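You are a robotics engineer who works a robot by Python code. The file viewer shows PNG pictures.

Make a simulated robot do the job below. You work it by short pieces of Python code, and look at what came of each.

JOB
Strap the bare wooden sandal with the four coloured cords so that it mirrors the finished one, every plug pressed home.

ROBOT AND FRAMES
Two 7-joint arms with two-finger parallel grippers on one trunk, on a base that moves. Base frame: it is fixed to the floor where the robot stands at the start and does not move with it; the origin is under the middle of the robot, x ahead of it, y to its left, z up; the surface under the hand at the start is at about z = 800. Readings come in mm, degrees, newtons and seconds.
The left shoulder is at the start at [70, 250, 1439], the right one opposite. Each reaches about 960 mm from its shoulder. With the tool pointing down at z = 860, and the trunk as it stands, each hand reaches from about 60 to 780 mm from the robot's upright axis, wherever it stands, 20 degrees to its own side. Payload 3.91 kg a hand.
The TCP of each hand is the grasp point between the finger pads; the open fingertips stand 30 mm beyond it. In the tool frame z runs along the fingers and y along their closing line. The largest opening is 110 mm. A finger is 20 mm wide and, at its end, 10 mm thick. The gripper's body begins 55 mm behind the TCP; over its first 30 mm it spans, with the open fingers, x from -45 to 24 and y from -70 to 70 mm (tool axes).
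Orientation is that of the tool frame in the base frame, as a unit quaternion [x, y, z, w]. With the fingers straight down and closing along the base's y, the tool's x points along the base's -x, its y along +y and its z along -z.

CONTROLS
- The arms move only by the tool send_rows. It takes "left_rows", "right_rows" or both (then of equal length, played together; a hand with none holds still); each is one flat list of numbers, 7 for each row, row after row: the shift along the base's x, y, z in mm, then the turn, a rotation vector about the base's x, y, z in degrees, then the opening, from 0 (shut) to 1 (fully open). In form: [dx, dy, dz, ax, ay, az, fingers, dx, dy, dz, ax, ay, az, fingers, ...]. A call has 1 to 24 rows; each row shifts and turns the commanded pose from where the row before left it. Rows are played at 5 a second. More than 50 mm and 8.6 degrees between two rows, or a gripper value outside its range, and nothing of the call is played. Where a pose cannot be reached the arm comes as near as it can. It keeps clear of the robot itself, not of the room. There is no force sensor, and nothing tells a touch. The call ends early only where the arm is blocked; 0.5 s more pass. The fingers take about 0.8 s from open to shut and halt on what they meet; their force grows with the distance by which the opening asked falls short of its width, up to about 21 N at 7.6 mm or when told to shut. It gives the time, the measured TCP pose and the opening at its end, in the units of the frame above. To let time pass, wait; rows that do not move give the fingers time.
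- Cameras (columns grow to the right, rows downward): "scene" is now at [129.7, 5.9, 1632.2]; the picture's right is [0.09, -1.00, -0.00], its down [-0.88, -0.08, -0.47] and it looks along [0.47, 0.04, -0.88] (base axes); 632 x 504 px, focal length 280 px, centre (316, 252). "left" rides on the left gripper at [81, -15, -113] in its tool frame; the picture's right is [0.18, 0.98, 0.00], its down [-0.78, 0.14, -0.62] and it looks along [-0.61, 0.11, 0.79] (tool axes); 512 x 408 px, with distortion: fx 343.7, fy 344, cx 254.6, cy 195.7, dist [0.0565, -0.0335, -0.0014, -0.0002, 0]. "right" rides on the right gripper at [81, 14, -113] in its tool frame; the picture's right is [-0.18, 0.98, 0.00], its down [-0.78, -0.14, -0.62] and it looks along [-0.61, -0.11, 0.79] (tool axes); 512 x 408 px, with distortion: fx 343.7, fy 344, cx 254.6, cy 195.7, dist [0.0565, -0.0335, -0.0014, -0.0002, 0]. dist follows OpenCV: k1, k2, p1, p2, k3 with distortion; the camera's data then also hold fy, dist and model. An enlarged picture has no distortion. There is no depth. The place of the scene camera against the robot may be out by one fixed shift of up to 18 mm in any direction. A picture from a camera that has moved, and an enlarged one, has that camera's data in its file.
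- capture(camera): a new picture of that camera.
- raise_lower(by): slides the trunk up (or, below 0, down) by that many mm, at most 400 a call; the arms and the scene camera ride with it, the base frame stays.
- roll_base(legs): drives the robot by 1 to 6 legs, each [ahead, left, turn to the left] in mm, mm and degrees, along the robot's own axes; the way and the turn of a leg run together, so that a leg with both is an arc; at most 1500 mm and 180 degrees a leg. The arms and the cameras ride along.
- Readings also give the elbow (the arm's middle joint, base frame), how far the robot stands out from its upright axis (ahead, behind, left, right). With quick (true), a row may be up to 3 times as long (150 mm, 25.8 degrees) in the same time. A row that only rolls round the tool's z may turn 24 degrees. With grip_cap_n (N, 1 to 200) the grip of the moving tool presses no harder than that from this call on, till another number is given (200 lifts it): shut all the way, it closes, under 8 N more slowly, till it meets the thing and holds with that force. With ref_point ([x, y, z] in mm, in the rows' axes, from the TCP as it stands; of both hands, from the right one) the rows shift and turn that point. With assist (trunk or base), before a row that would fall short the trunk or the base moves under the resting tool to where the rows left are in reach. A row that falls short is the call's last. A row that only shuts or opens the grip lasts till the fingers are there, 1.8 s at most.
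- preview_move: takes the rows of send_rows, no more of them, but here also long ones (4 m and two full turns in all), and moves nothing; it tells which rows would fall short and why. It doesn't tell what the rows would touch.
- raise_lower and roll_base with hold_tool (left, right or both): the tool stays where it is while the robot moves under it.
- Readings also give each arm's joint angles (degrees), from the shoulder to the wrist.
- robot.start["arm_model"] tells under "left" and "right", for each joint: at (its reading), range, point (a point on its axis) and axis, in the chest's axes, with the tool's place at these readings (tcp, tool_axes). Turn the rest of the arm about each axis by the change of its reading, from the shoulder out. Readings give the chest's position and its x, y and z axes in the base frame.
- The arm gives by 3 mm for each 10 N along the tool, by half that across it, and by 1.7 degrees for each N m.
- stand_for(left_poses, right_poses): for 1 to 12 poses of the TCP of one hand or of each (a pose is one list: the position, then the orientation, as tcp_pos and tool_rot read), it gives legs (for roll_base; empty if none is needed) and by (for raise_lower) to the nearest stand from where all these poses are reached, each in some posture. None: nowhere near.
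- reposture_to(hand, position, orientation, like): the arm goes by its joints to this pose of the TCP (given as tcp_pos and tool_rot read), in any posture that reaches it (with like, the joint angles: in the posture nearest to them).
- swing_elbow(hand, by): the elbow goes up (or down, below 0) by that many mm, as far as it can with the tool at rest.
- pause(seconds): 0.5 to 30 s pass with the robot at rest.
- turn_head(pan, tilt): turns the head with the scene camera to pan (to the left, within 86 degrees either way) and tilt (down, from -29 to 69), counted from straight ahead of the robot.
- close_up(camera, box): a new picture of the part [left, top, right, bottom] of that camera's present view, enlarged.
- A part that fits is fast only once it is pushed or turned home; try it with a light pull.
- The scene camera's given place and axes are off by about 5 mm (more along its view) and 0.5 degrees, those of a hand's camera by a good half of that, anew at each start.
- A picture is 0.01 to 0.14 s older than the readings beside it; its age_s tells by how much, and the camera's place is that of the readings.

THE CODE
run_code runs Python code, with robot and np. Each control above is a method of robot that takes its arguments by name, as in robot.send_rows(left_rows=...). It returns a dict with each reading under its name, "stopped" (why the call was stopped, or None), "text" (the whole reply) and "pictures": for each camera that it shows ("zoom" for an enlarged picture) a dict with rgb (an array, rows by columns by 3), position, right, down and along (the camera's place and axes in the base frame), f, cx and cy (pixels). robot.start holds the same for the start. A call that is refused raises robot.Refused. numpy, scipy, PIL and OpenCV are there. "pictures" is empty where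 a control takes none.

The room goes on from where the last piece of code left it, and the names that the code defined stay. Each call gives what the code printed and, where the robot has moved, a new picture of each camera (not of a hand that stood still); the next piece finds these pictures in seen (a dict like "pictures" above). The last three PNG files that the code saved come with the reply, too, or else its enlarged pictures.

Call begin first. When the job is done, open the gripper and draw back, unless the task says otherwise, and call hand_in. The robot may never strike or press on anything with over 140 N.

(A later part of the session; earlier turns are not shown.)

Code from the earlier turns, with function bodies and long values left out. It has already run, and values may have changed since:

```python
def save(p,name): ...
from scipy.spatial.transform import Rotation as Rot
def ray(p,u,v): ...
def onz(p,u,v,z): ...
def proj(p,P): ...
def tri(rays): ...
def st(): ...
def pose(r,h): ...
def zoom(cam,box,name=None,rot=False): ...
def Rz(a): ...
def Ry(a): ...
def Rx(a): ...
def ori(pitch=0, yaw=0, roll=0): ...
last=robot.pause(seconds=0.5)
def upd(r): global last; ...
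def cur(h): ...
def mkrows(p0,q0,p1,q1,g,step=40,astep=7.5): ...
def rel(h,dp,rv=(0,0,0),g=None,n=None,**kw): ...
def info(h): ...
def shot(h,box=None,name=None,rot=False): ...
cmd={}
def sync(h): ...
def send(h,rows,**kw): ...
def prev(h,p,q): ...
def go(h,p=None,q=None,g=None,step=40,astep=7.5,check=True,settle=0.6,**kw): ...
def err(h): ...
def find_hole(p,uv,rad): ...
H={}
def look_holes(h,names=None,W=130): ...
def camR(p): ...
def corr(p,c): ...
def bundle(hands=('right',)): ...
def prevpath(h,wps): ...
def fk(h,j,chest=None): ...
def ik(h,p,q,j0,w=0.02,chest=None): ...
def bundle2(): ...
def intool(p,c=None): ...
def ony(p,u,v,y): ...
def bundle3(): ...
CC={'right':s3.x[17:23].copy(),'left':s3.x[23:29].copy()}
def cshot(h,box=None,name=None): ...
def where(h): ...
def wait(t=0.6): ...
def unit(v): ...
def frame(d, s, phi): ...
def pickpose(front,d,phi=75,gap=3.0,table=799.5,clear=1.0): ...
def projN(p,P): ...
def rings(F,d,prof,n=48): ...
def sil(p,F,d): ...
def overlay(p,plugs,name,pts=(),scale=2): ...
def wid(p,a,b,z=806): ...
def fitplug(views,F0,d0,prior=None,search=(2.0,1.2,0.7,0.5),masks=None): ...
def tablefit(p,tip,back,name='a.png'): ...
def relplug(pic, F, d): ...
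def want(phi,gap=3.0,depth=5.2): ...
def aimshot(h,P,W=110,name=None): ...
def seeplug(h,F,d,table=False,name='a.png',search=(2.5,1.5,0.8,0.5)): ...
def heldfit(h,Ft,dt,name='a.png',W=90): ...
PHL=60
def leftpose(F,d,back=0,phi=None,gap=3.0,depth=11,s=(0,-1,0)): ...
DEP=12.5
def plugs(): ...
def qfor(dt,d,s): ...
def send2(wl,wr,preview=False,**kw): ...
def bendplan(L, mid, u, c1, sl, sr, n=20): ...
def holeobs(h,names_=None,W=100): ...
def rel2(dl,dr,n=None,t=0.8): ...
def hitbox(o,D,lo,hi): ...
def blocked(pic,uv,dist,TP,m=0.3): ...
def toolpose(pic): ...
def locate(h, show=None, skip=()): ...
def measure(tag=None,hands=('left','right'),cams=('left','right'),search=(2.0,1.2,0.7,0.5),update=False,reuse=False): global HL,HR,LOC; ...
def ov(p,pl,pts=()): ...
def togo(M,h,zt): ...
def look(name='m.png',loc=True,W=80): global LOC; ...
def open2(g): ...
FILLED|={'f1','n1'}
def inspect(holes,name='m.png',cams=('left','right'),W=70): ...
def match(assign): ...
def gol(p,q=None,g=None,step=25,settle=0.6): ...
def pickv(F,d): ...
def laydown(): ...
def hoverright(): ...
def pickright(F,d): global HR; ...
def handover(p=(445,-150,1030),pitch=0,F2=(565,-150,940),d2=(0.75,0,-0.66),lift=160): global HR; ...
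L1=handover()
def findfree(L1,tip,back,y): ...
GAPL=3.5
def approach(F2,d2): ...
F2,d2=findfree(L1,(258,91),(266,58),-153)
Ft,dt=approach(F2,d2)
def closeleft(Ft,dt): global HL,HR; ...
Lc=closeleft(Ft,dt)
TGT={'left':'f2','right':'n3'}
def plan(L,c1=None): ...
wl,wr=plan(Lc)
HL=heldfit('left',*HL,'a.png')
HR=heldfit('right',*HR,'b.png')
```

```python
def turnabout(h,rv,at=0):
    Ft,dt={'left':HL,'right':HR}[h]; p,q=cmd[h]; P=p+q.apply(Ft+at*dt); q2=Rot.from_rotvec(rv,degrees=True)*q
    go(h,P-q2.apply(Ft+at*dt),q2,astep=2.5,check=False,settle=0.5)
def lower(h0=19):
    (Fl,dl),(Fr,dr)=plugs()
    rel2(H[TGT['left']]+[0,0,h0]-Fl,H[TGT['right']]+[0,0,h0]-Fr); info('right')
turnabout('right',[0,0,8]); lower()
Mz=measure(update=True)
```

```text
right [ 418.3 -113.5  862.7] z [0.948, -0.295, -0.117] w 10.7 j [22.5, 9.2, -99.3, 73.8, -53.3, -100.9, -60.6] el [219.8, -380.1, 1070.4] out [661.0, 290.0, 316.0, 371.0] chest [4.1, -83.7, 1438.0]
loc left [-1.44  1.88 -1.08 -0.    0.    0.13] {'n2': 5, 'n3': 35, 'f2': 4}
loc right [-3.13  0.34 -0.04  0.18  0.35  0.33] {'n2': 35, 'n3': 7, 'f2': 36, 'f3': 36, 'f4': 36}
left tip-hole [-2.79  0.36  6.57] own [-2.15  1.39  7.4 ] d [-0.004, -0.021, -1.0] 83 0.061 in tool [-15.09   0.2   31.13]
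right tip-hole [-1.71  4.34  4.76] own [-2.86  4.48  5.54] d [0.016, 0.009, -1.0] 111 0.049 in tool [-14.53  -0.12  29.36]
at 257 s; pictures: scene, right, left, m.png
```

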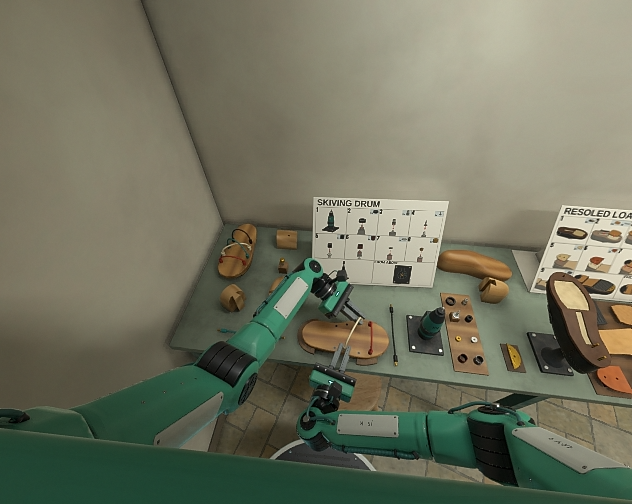

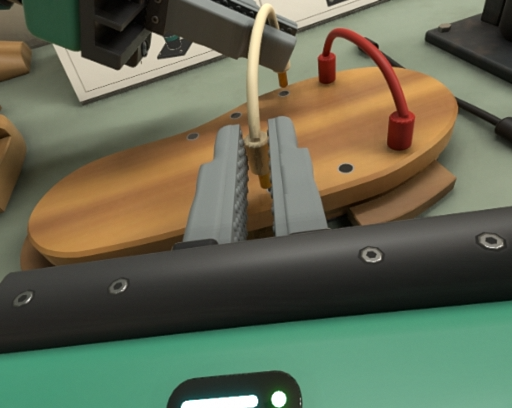

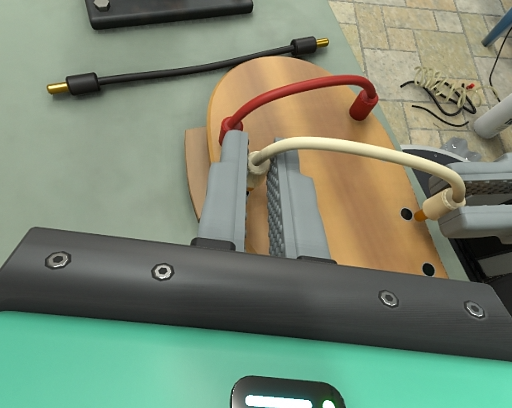

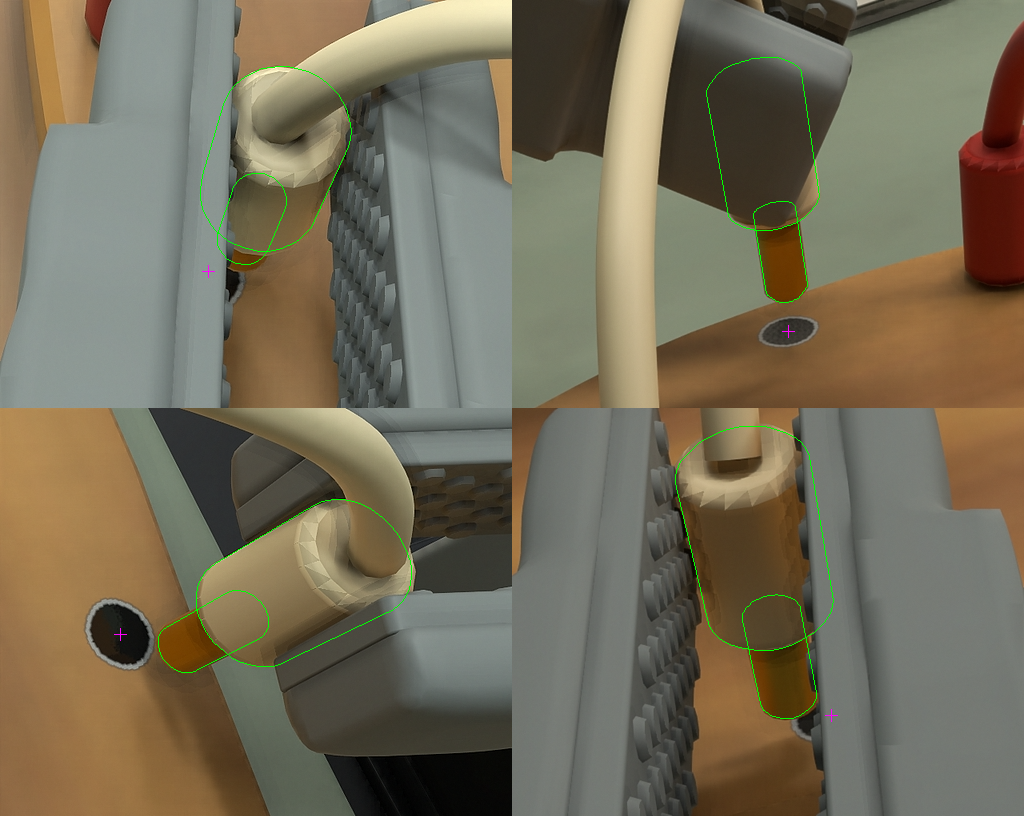

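```python
HL=(np.array([-14.84,0,29.92]),unit([-0.866,0.006,0.499]))
rel2(togo(Mz,'left',2.5),togo(Mz,'right',2.5),n=3)
Mz=measure()
```

```text
loc left [-0.24  0.76 -0.96 -0.06  0.02  0.42] {'n2': 5, 'n3': 19, 'f2': 13}
loc right [-2.27  1.17  1.12  0.19  0.33  0.26] {'n2': 36, 'n3': 17, 'f2': 34, 'f3': 36, 'f4': 36}
left tip-hole [ 1.05 -0.33  2.11] own [ 1.4  -0.04  2.56] d [-0.009, -0.002, -1.0] 89 0.043 in tool [-15.07   0.1   30.42]
right tip-hole [ 1.97 -0.93  1.14] own [ 1.84 -1.    1.25] d [0.018, 0.015, -1.0] 114 0.051 in tool [-14.63  -0.14  29.47]
at 264 s; pictures: scene, right, left, m.png
```

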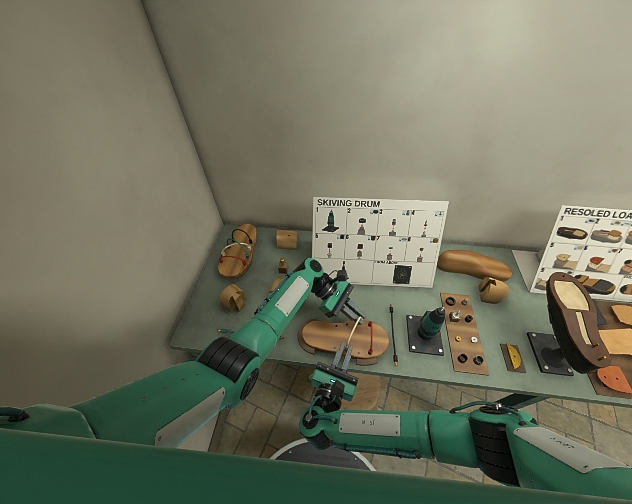

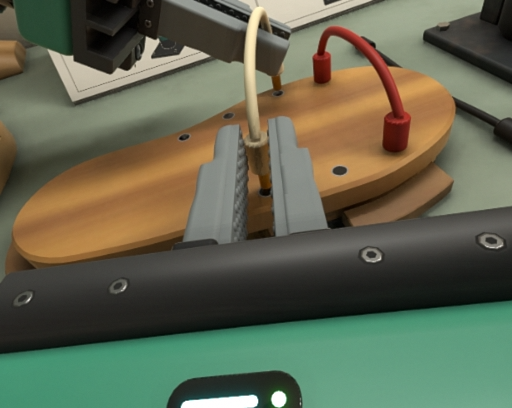

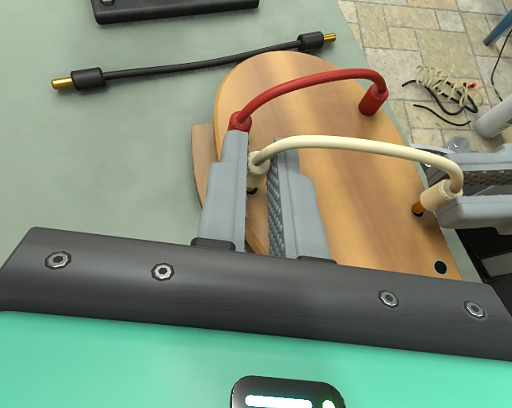

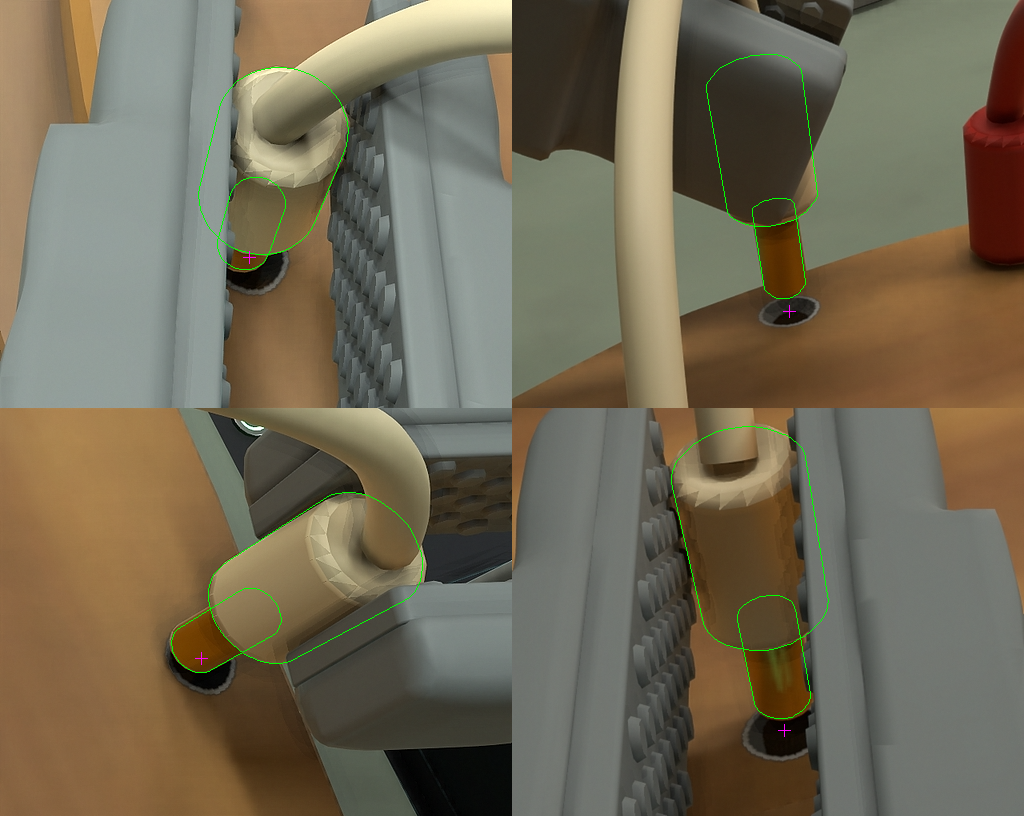

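```python
rel2(togo(Mz,'left',1.5)*0.9,togo(Mz,'right',1.5)*0.85,n=2)
Mz=measure()
```

```text
loc left [-0.09  2.07 -0.55 -0.1   0.01  0.46] {'n2': 1, 'n3': 21, 'f2': 11}
loc right [-3.07  0.64  0.58  0.16  0.39  0.28] {'n2': 35, 'n3': 17, 'f2': 30, 'f3': 36, 'f4': 36}
left tip-hole [-0.02  0.19  1.76] own [0.39 0.52 2.31] d [-0.01, -0.0, -1.0] 90 0.04 in tool [-15.13   0.12  30.52]
right tip-hole [ 0.16 -0.69  1.44] own [ 0.07 -0.74  1.48] d [0.022, 0.015, -1.0] 115 0.053 in tool [-14.57  -0.11  29.38]
at 277 s; pictures: scene, m.png
```

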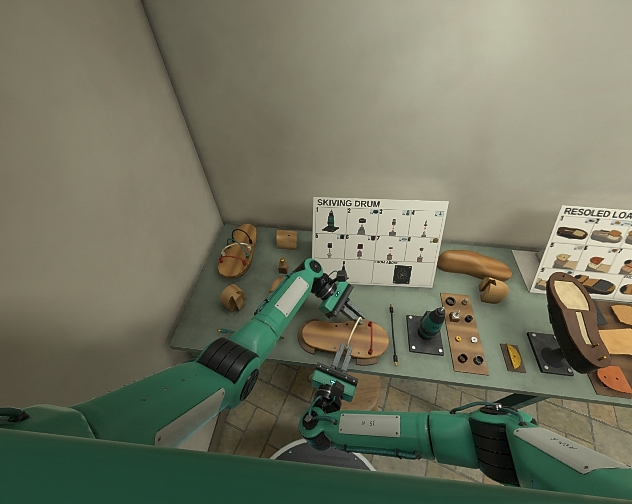

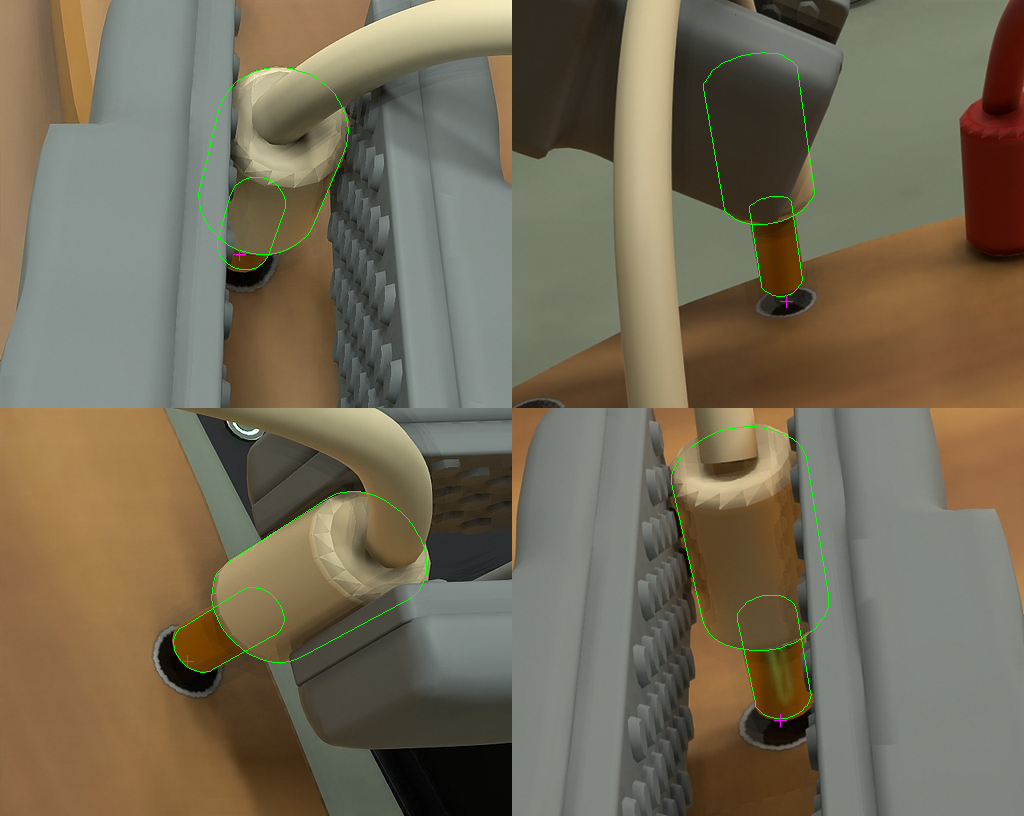

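```python
HL=(np.array([-15.1,0.1,30.45]),HL[1])
rel2([0,-0.1,0],[-0.1,0.55,0],n=1,t=0.5)
rel2([0,0,-7],[0,0,-7],n=6); look()
```

```text
left front-hole [0.2  0.52 8.46] w 10.8
right front-hole [ 0.23 -0.26  7.84] w 10.7
at 284 s; pictures: scene, right, left, m.png
```

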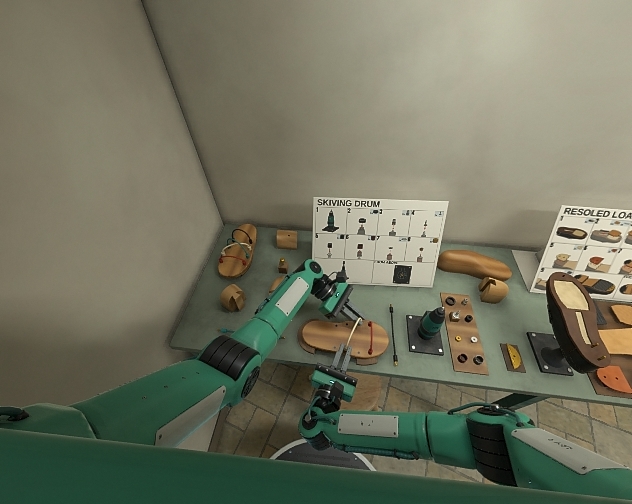

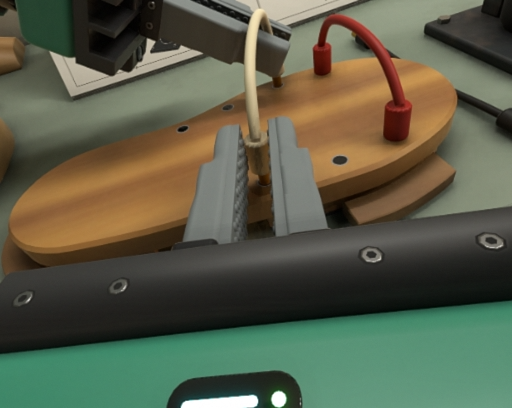

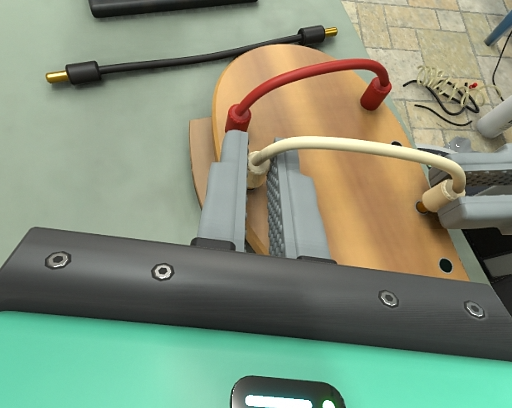

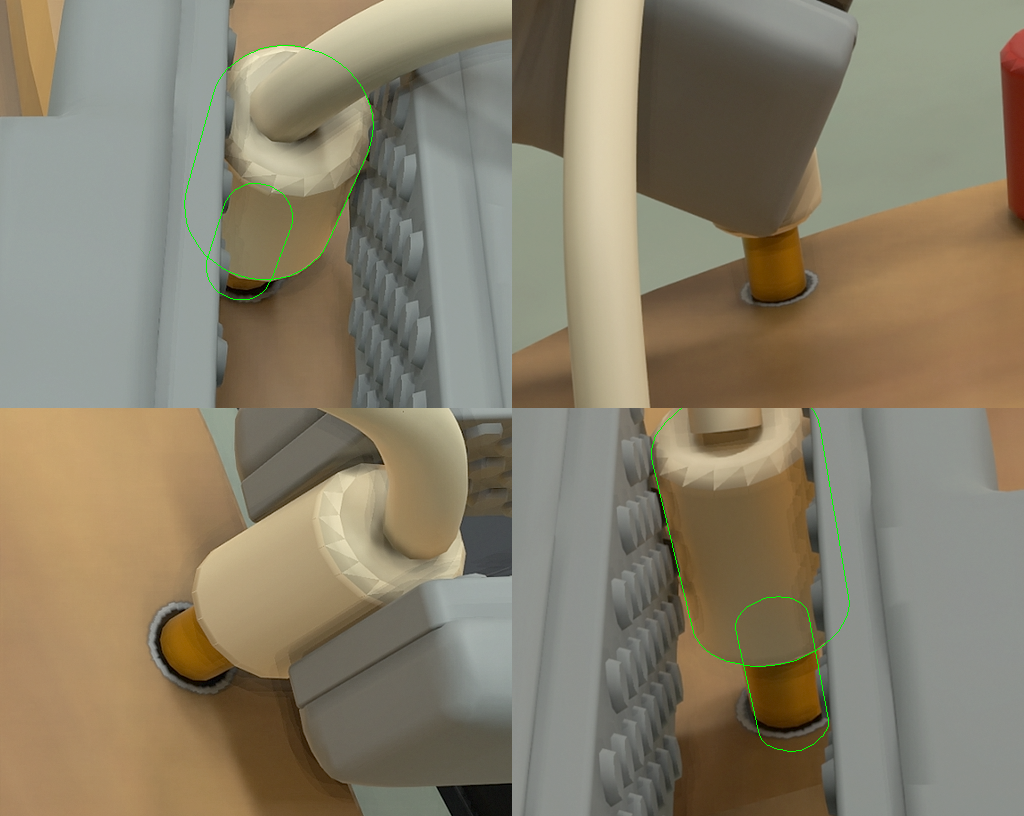

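```python
rel2([0,0,-10],[0,0,-9.5],n=9); look('a.png'); print(err('left'),err('right'))
rel2([0,0,-2],[0,0,-2],n=2); look('b.png'); print(err('left'),err('right'))
```

```text
left front-hole [0.84 1.15 1.61] w 10.8
right front-hole [ 0.05 -0.14  0.86] w 10.7
(array([1.5, 0.3, 5. ]), [-0.29, 0.17, -0.23]) (array([-0.5, -1.9,  4.4]), [0.19, -0.6, 0.09])
left front-hole [1.45 1.24 1.25] w 10.8
right front-hole [-0.05 -0.04 -0.43] w 10.7
(array([ 0.1, -0.3,  3.9]), [-0.43, 0.02, -0.05]) (array([ 0.7, -1.1,  4.9]), [0.16, -0.76, 0.09])
at 288 s; pictures: scene, right, left, a.png, b.png
```

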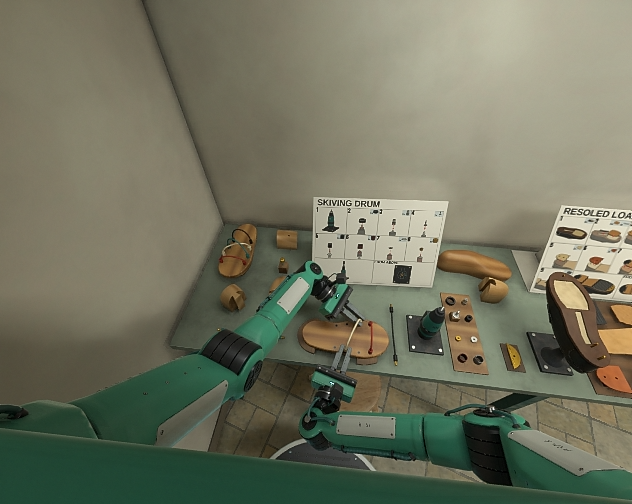

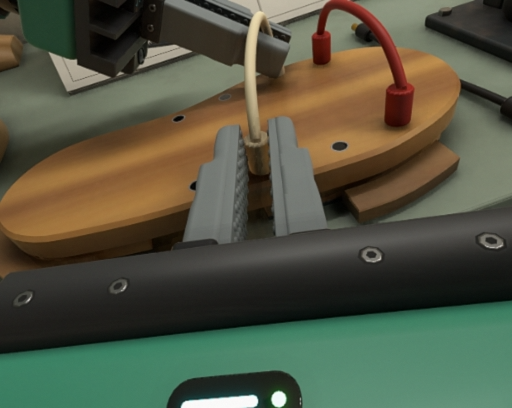

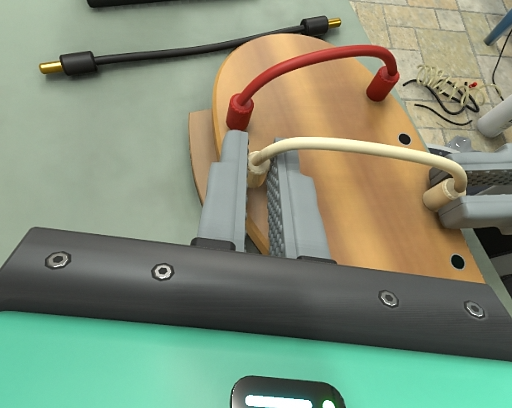

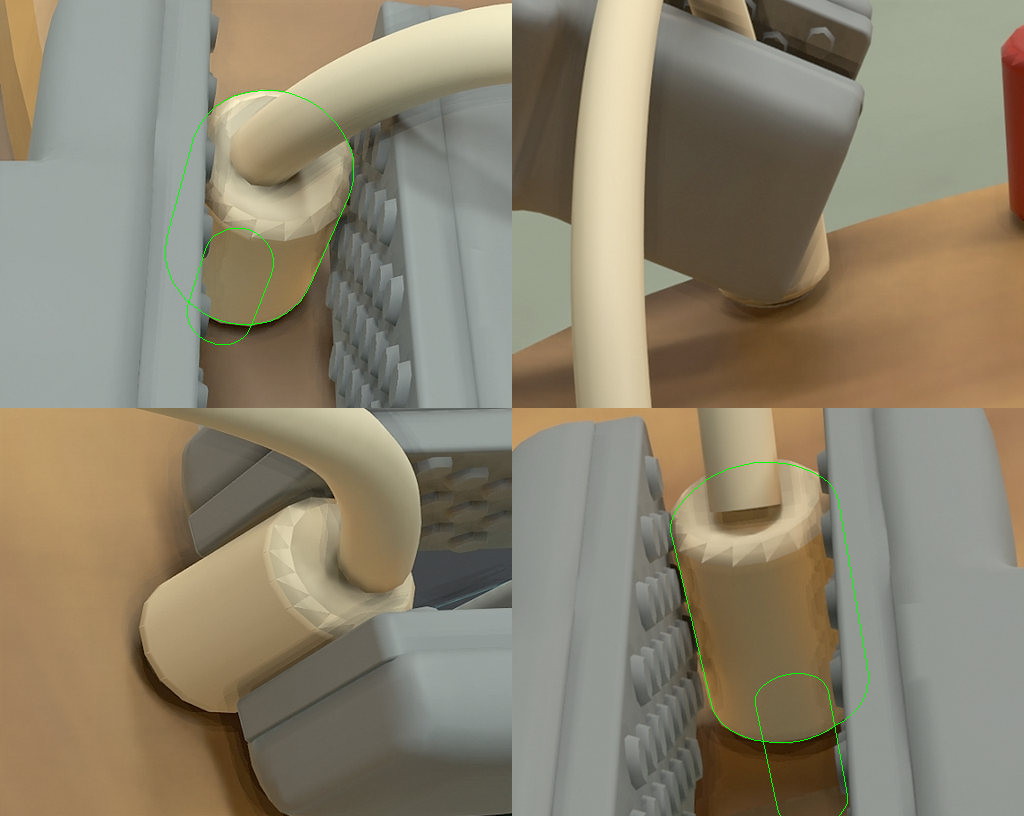

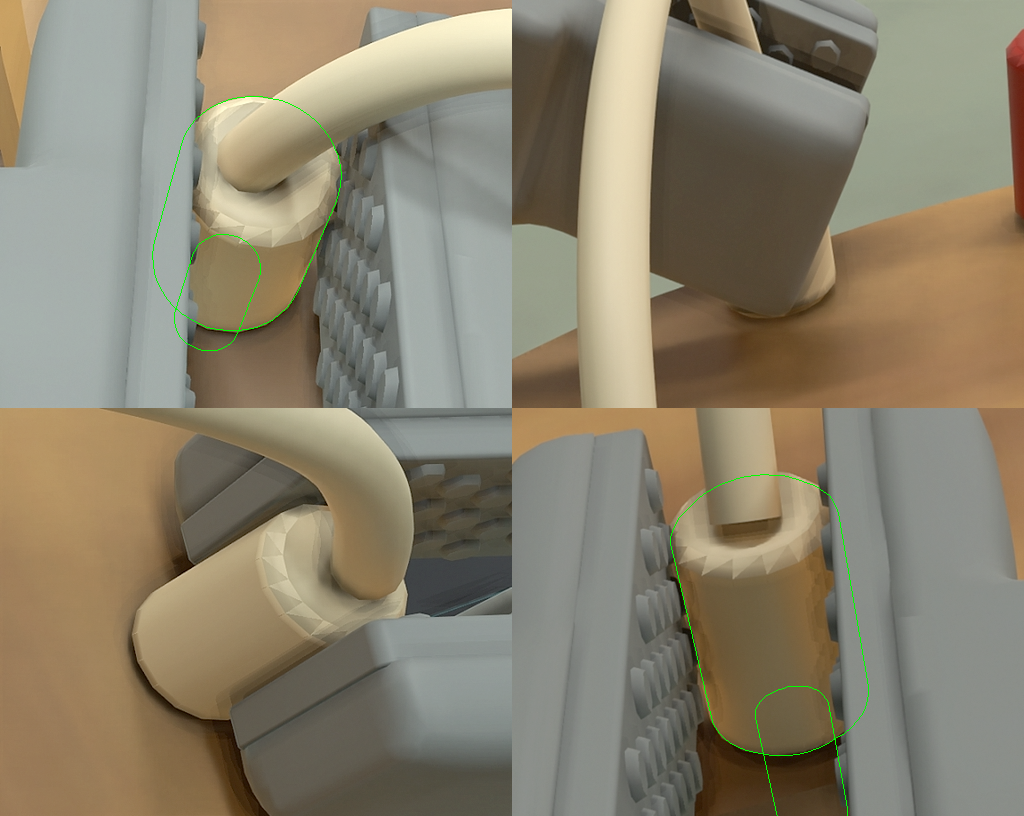

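```python
def release():
    rel2([0,0,3.5],[0,0,3.5],n=2,t=0.5)
    open2(0.18)
    zl=cmd['left'][1].apply([0,0,1]); zr=cmd['right'][1].apply([0,0,1])
    rel2(-26*zl+[0,0,2],-25*zr+[0,0,2],n=4,t=0)
    rel2(-28*zl+[0,0,12],-6*zr,n=3,t=0.8)
    open2(0.5); FILLED.update(TGT.values())
rel2([0,0,-2],[0,0,-1.2],n=2); release()
inspect(['f2','n3'])
```

```text
left [-1.37  1.67 -1.61 -0.13  0.11  0.39] {'n2': 5, 'n4': 36, 'f3': 35, 'f4': 29}
right [-2.01  0.67 -0.63  0.11  0.25  0.19] {'n4': 24, 'f3': 36, 'f4': 36}
f2 front-hole [ 0.01  0.1  -0.24] tilt [ 0.7 -0.2] 152 0.062 2
n3 front-hole [ 0.05 -0.07 -0.33] tilt [0.3 0.7] 150 0.046 2
at 297 s; pictures: scene, right, left, m.png
```

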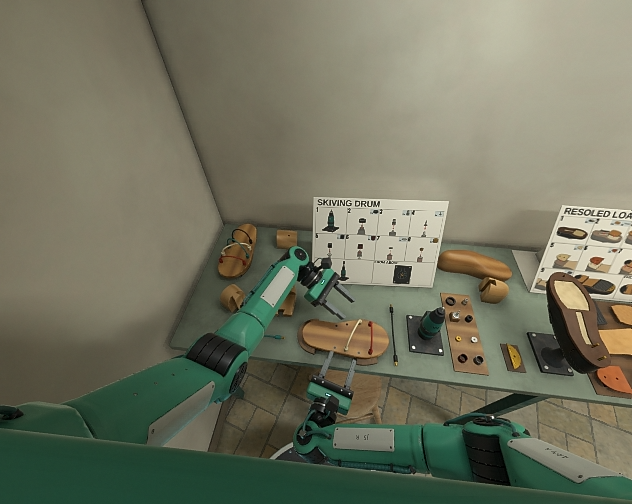

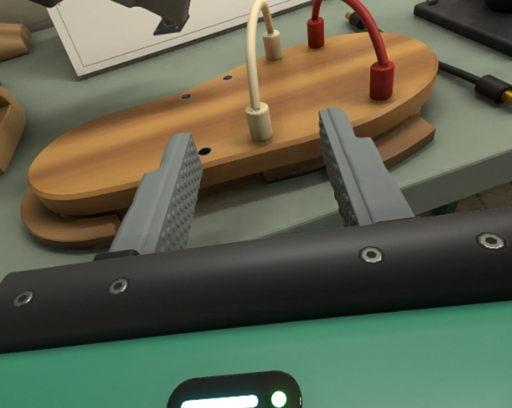

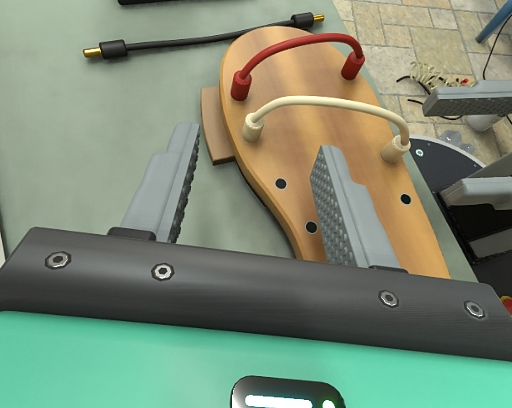

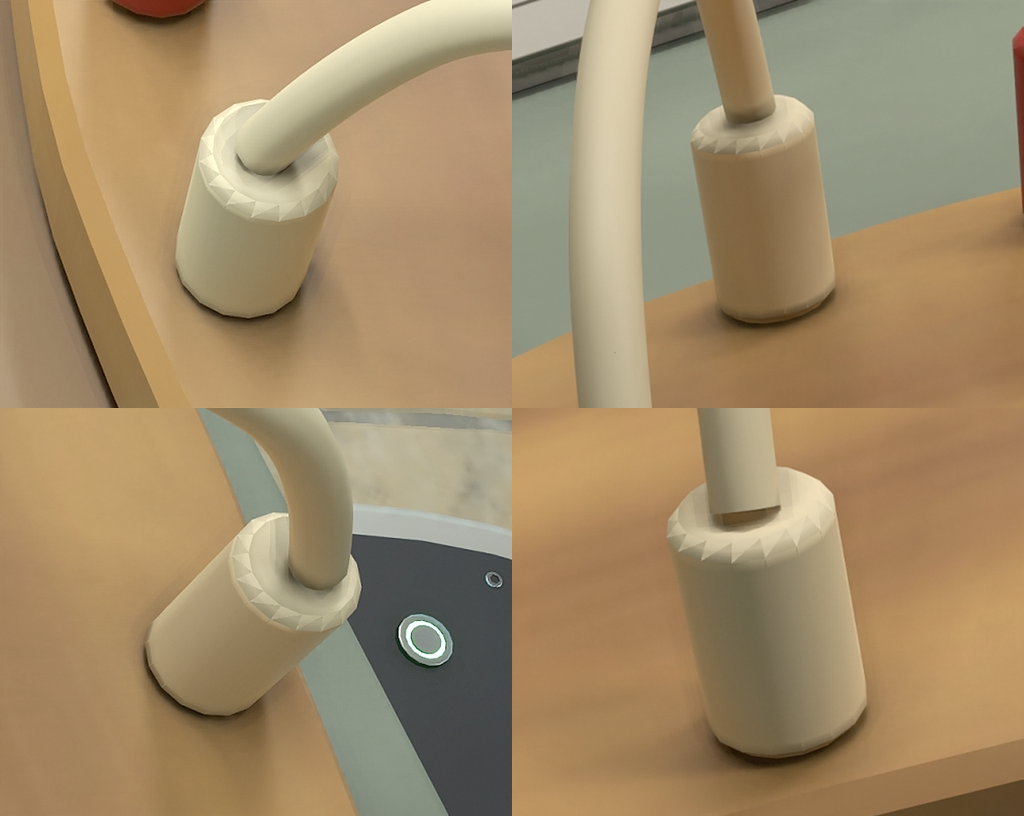

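```python
def parkright():
    go('right',cmd['right'][0]+[0,-20,100],settle=0)
    go('right',[430,-280,1040],ori(30,0,180),settle=0); info('right')
rel('left',[5,20,60]); parkright()
gol([490,20,980],ori(-20,90),settle=0)
gol([474,85,900],ori(0,90),g=0.25,settle=1); info('left')
G=cshot('left',[170,0,370,160],'a.png')
```

```text
right [ 429.9 -280.8 1042.3] z [0.497, 0.002, -0.868] w 55.0 j [26.9, 49.8, -65.3, 131.3, 15.8, -83.4, -107.9] el [200.5, -627.3, 1200.1] out [689.0, 290.0, 310.0, 624.0] chest [3.1, -82.9, 1439.4]
left [475.1  83.9 901.2] z [-0.003, -0.006, -1.0] w 28.1 j [9.9, 16.6, -29.9, 97.6, 19.8, -97.5, 121.5] el [154.7, 272.0, 1061.0] out [532.0, 290.0, 432.0, 624.0] chest [4.8, -84.8, 1439.3]
at 308 s; pictures: scene, right, left, a.png
```

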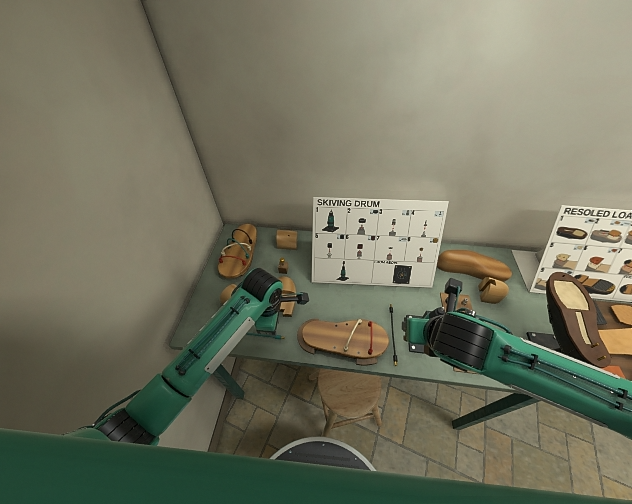

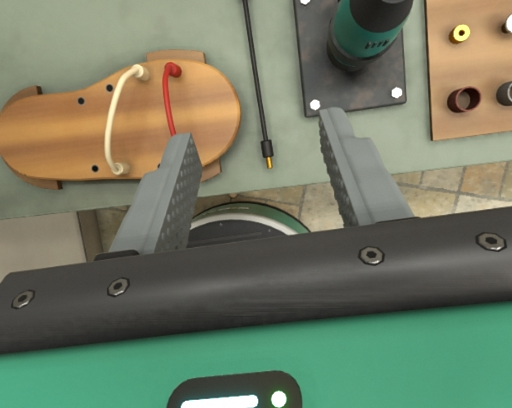

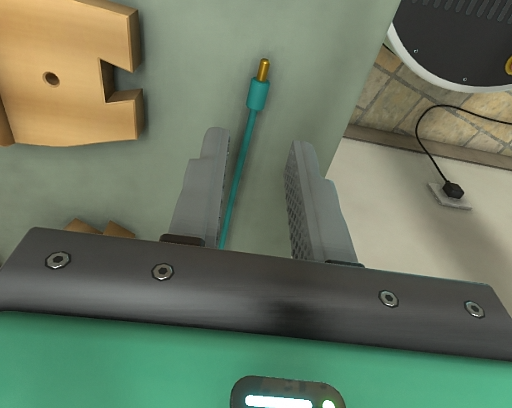

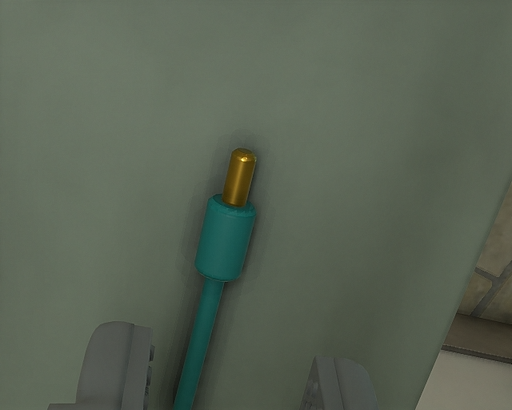

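```python
F,d=tablefit(G,(244,153),(217,269),'c.png')
yaw=np.degrees(np.arctan2(d[0],-d[1])); print(yaw)
gol(cmd['left'][0],ori(0,90+yaw))
pickv(F,d)
gol(cmd['left'][0]+[0,0,165],step=20,settle=0)
gol([560,-40,1000],ori(0,90),settle=0)
gol([602,-155,990],settle=1.0); info('left')
shot('scene',[270,220,410,332],'c.png');
```

```text
len 28.569264753021578 [473.31  73.53 805.63] [-0.03 -1.    0.  ] 135 0.012
-1.966293068182481
plug [474.57  71.38 805.12] [-0.04 -1.   -0.  ] 124 0.026 in tool [13.95 -1.75 39.62] [1. 0. 0.]
[  1.62  -5.   -14.3 ]
[474.96  78.53 829.59]
left [474.9  78.9 829.2] z [0.001, -0.001, -1.0] w 10.5 j [9.2, 14.6, -31.7, 86.9, 17.2, -87.2, 118.0] el [149.5, 256.3, 1055.7] out [532.0, 290.0, 420.0, 624.0] chest [4.7, -84.9, 1439.3]
left [ 599.2 -157.3  990.9] z [0.003, -0.0, -1.0] w 10.5 j [35.5, -11.4, -37.3, 66.3, 12.9, -100.7, 129.3] el [308.2, 74.7, 1130.9] out [656.0, 290.0, 318.0, 625.0] chest [5.2, -85.2, 1439.8]
at 325 s; pictures: scene, left, a.png, b.png, c.png
```

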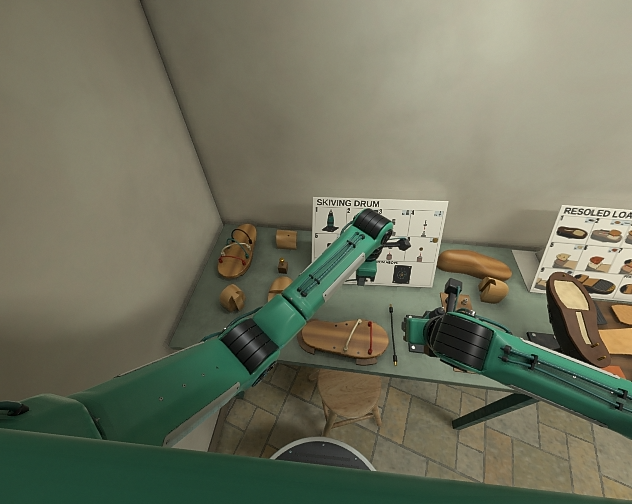

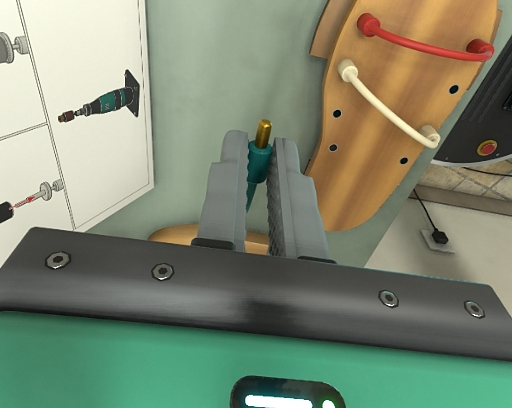

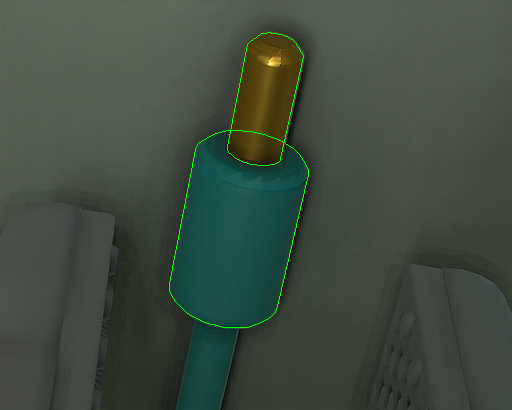

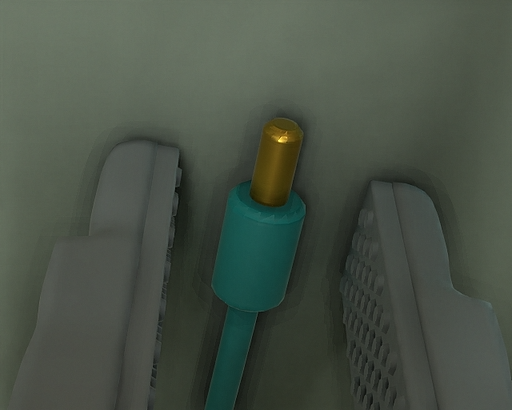

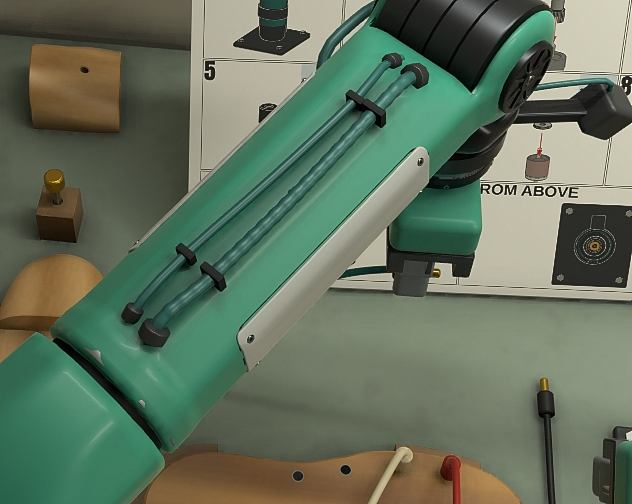

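```python
gol([602,-122,955],step=20,settle=1.0)
z0=where('left')[0][2]; dz=z0-832.5
ts=np.linspace(0,1,15); ys=-50*(1-(1-np.clip((ts-0.1)/0.9,0,1))**2)
send('left',[[0,ys[i+1]-ys[i],-dz/14,0,0,0,0] for i in range(14)]); wait(); print(where('left')[0])
rel('left',[0,0,0],g=0.3); wait()
rel('left',[0,0,100],n=4)
gol([560,0,990],ori(-15,90),settle=0)
gol([545,110,990],ori(-40,90)); info('left')
shot('scene',[270,240,410,352],'b.png');
```

```text
[ 601.42 -173.83  832.68]
elbow in 495.0 473.0
elbow in 499.0 446.0
left [546.  108.7 991.3] z [0.008, -0.64, -0.769] w 32.9 j [14.3, 19.8, -11.3, 92.3, 61.0, -91.6, 106.8] el [182.0, 295.8, 1079.3] out [602.0, 290.0, 454.0, 623.0] chest [3.2, -83.4, 1438.9]
at 345 s; pictures: scene, left, b.png
```

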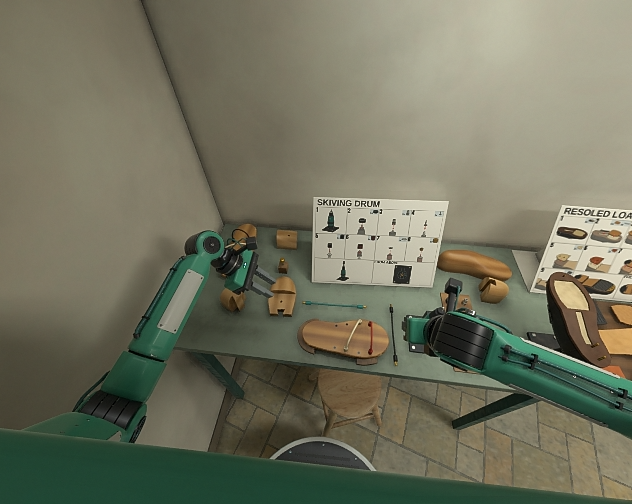

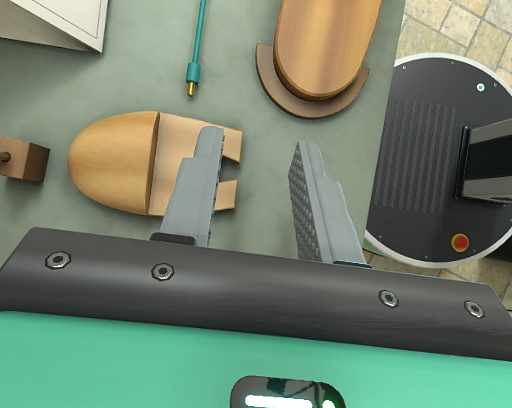

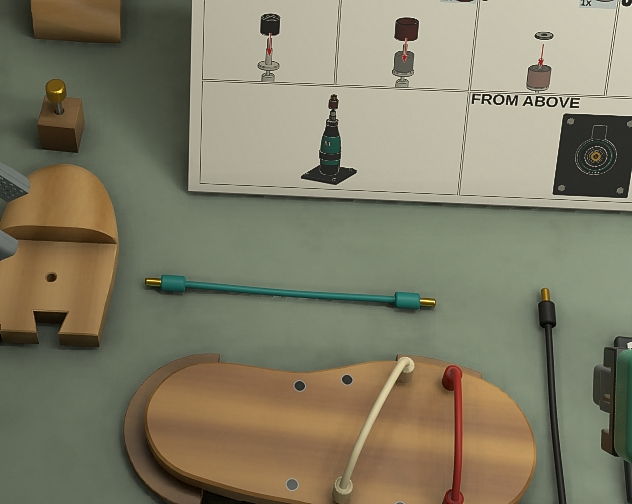

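```python
G=hoverright()
sl=corr(seen['left'],CC['left']); T=onz(sl,190,95,806); B=onz(sl,194,64,806); d=unit(T-B); F=T-12*d; print(F,d)
F,d,Ft,dt=seeplug('right',F,d,True,'b.png',search=(4,3,1.5,0.8,0.5))
```

```text
right [601.2 -22.8 869.4] z [-0.001, 0.134, -0.991] w 32.7 j [36.1, -6.1, -47.2, 51.7, 28.2, -77.2, -50.8] el [315.3, -276.3, 1126.6] out [658.0, 290.0, 455.0, 314.0] chest [5.3, -81.6, 1439.2]
[601.4    9.58 806.  ] [-0.02  1.    0.  ]
plug [600.77   9.77 805.48] [-0.01  1.    0.02] 119 0.024 in tool [-22.57   0.02  66.27] [-0.99  0.01  0.12]
at 352 s; pictures: scene, right, a.png, b.png
```

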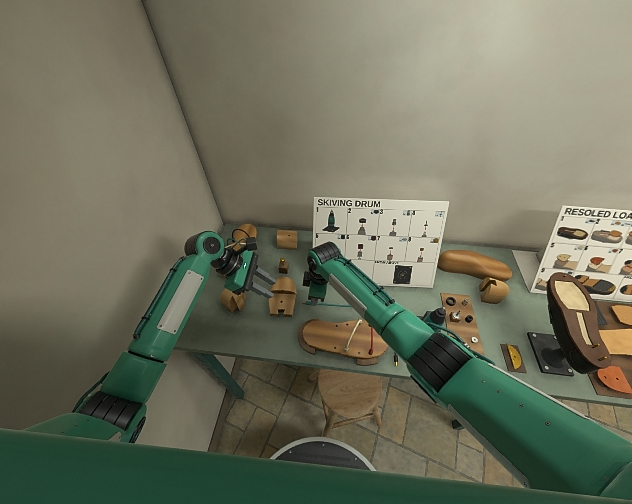

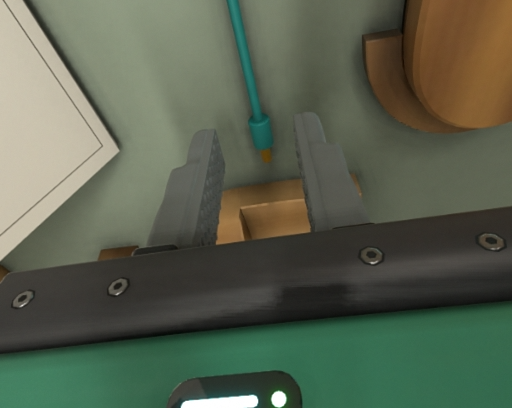

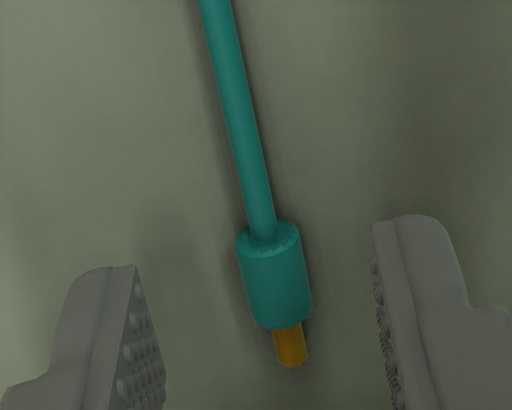

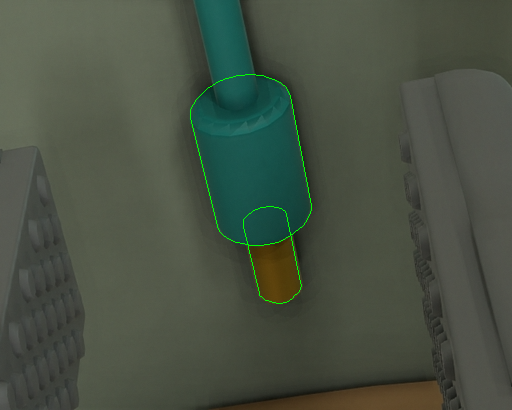

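```python
from scipy.integrate import solve_bvp
def droop(L,a0,k):
    s=np.linspace(0,L,40)
    f=lambda s,y:np.vstack([y[1],k*(1+(L-s)/200)*np.cos(y[0])])
    so=solve_bvp(f,lambda a,b:[a[0]-np.radians(a0),b[1]+k*12*np.cos(b[0])],s,np.zeros((2,40))); th=so.sol(s)[0]
    x=np.trapezoid(np.cos(th),s)+18*(np.cos(th[0])+np.cos(th[-1])); z=np.trapezoid(np.sin(th),s)+18*(np.sin(th[0])+np.sin(th[-1]))
    return np.array([x,z,np.degrees(th[-1])])
kk=min(np.linspace(5e-5,2e-4,31),key=lambda k:abs(droop(122.8,6.5,k)[2]+41.3)); print(kk,droop(122.8,6.5,kk),droop(104,-1.7,kk),droop(154,22,kk))
pickright(F,d)
def handover2(L,p,pitch,lift):
    q=ori(pitch,180); Fh=np.array(p)+q.apply(HR[0]); dh=q.apply(HR[1]); x,z,a=droop(L,-np.degrees(np.arcsin(dh[2])),kk)
    F2=Fh+[x,0,z]; d2=np.array([np.cos(np.radians(a)),0,np.sin(np.radians(a))]); print('expect',F2,d2)
    return handover(p,pitch,F2,d2,lift),F2,d2
L1,F2,d2=handover2(154,(425,-140,1045),-15,210)
```

```text
8e-05 [138.93 -60.89 -41.89] [125.72 -53.43 -36.51] [173.85 -44.76 -33.47]
plug [600.07   9.09 805.76] [-0.01  1.    0.01] 116 0.026 in tool [-11.68  -1.69  36.08] [-0.99  0.01  0.13]
to go [ 1.69 -0.12 -8.44]
plug [600.9   10.5  806.01] [-0.01  1.    0.01] 113 0.031 in tool [-13.28   0.61  27.67] [-0.99  0.01  0.13]
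to go [-0.61  0.28  0.11] [601.96  -7.61 832.28]
right [602.3  -8.5 832.8] z [0.003, 0.141, -0.99] w 10.8 j [37.4, -9.9, -47.3, 40.7, 28.1, -69.7, -53.7] el [317.8, -252.3, 1133.7] out [658.0, 290.0, 455.0, 317.0] chest [5.3, -81.5, 1439.2]
held right [-13.85  -0.18  27.88] [-0.993, -0.011, 0.119] 93 0.038
expect [ 592.67 -139.82  969.42] [ 0.83  0.   -0.55]
right [ 426.8 -139.8 1047.9] z [0.252, 0.003, -0.968] w 10.8 j [39.4, 26.9, -72.5, 120.6, 32.0, -100.3, -101.5] el [306.6, -497.6, 1161.1] out [601.0, 290.0, 454.0, 489.0] chest [4.6, -82.2, 1438.6]
held right [-14.24  -0.2   28.52] [-0.994, -0.024, 0.108] 92 0.058
left [571.9 -60.9 983. ] z [0.414, -0.868, -0.274] w 39.1 j [5.4, 3.1, -12.6, 87.4, 72.9, -54.3, 44.4] el [127.8, 182.1, 1044.9] out [607.0, 290.0, 329.0, 489.0] chest [5.1, -83.6, 1438.9]
at 371 s; pictures: scene, right, left, a.png, c.png, b.png
```

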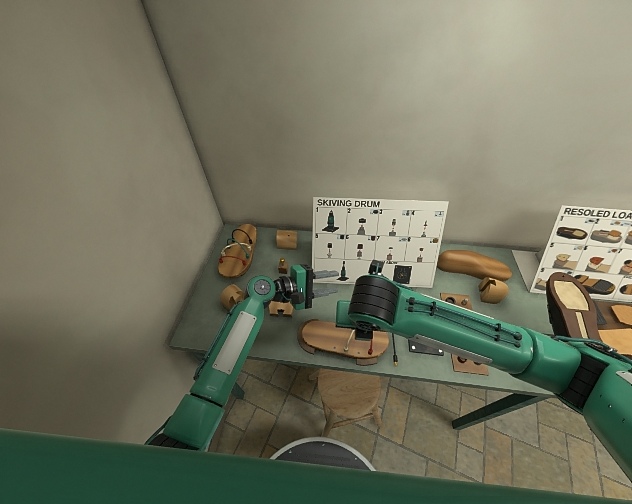

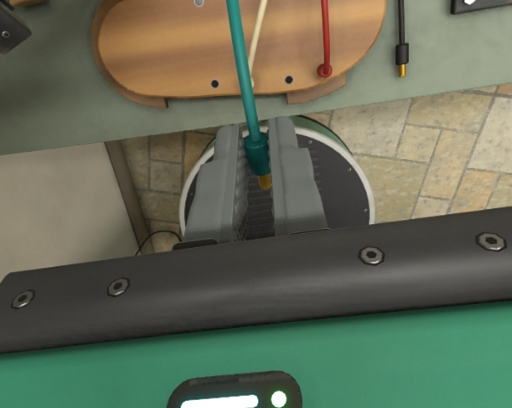

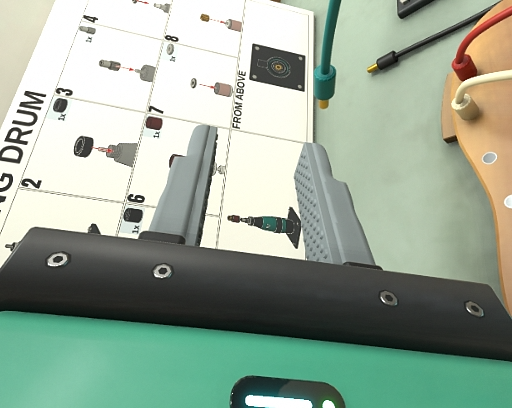

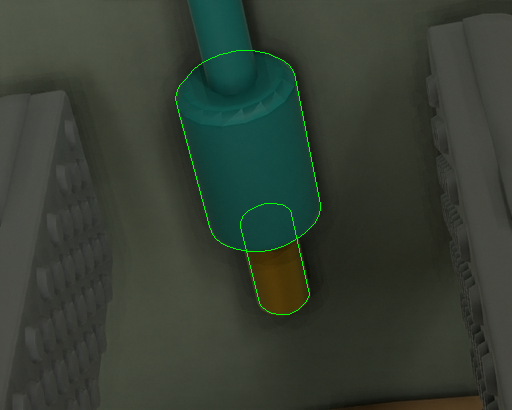

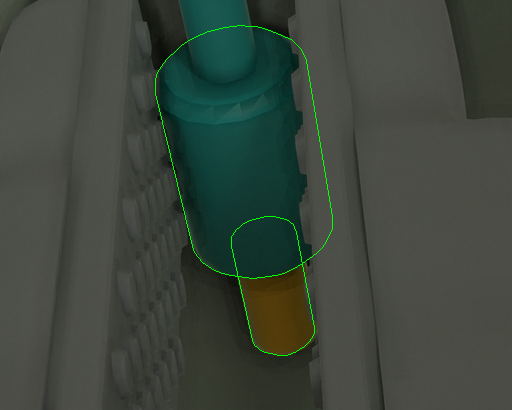

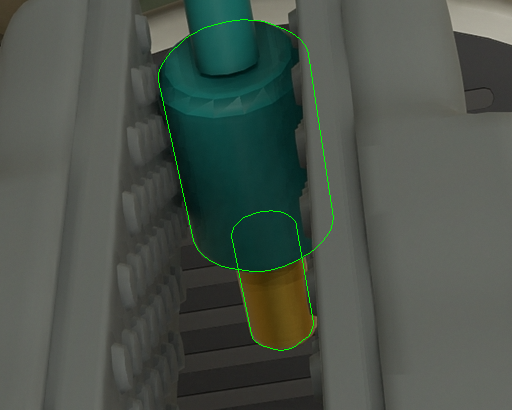

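```python
F2,d2=findfree(L1,(323,105),(325,74),-140)
Ft,dt=approach(F2,d2)
```

```text
26.242879777723545
[ 576.38 -141.51  934.47] [ 0.62  0.02 -0.79] 98 0.03
plug [ 576.52 -141.3   934.94] [ 0.62  0.02 -0.78] 93 0.024 in tool [-1.73  0.27 50.02] [-0.87 -0.01  0.5 ]
to go [ -0.09 -24.47  -0.32]
plug [ 577.18 -141.74  933.72] [ 0.62  0.02 -0.78] 81 0.036 in tool [-14.14  -0.65  30.21] [-0.87 -0.01  0.5 ]
to go [ 0.92 -1.09 -0.13]
plug [ 577.04 -142.96  933.47] [ 0.62  0.02 -0.78] 81 0.033 in tool [-14.09   0.23  29.  ] [-0.87 -0.01  0.5 ]
to go [-0.18 -0.08 -0.14]
at 376 s; pictures: scene, left, c.png, a.png, b.png
```

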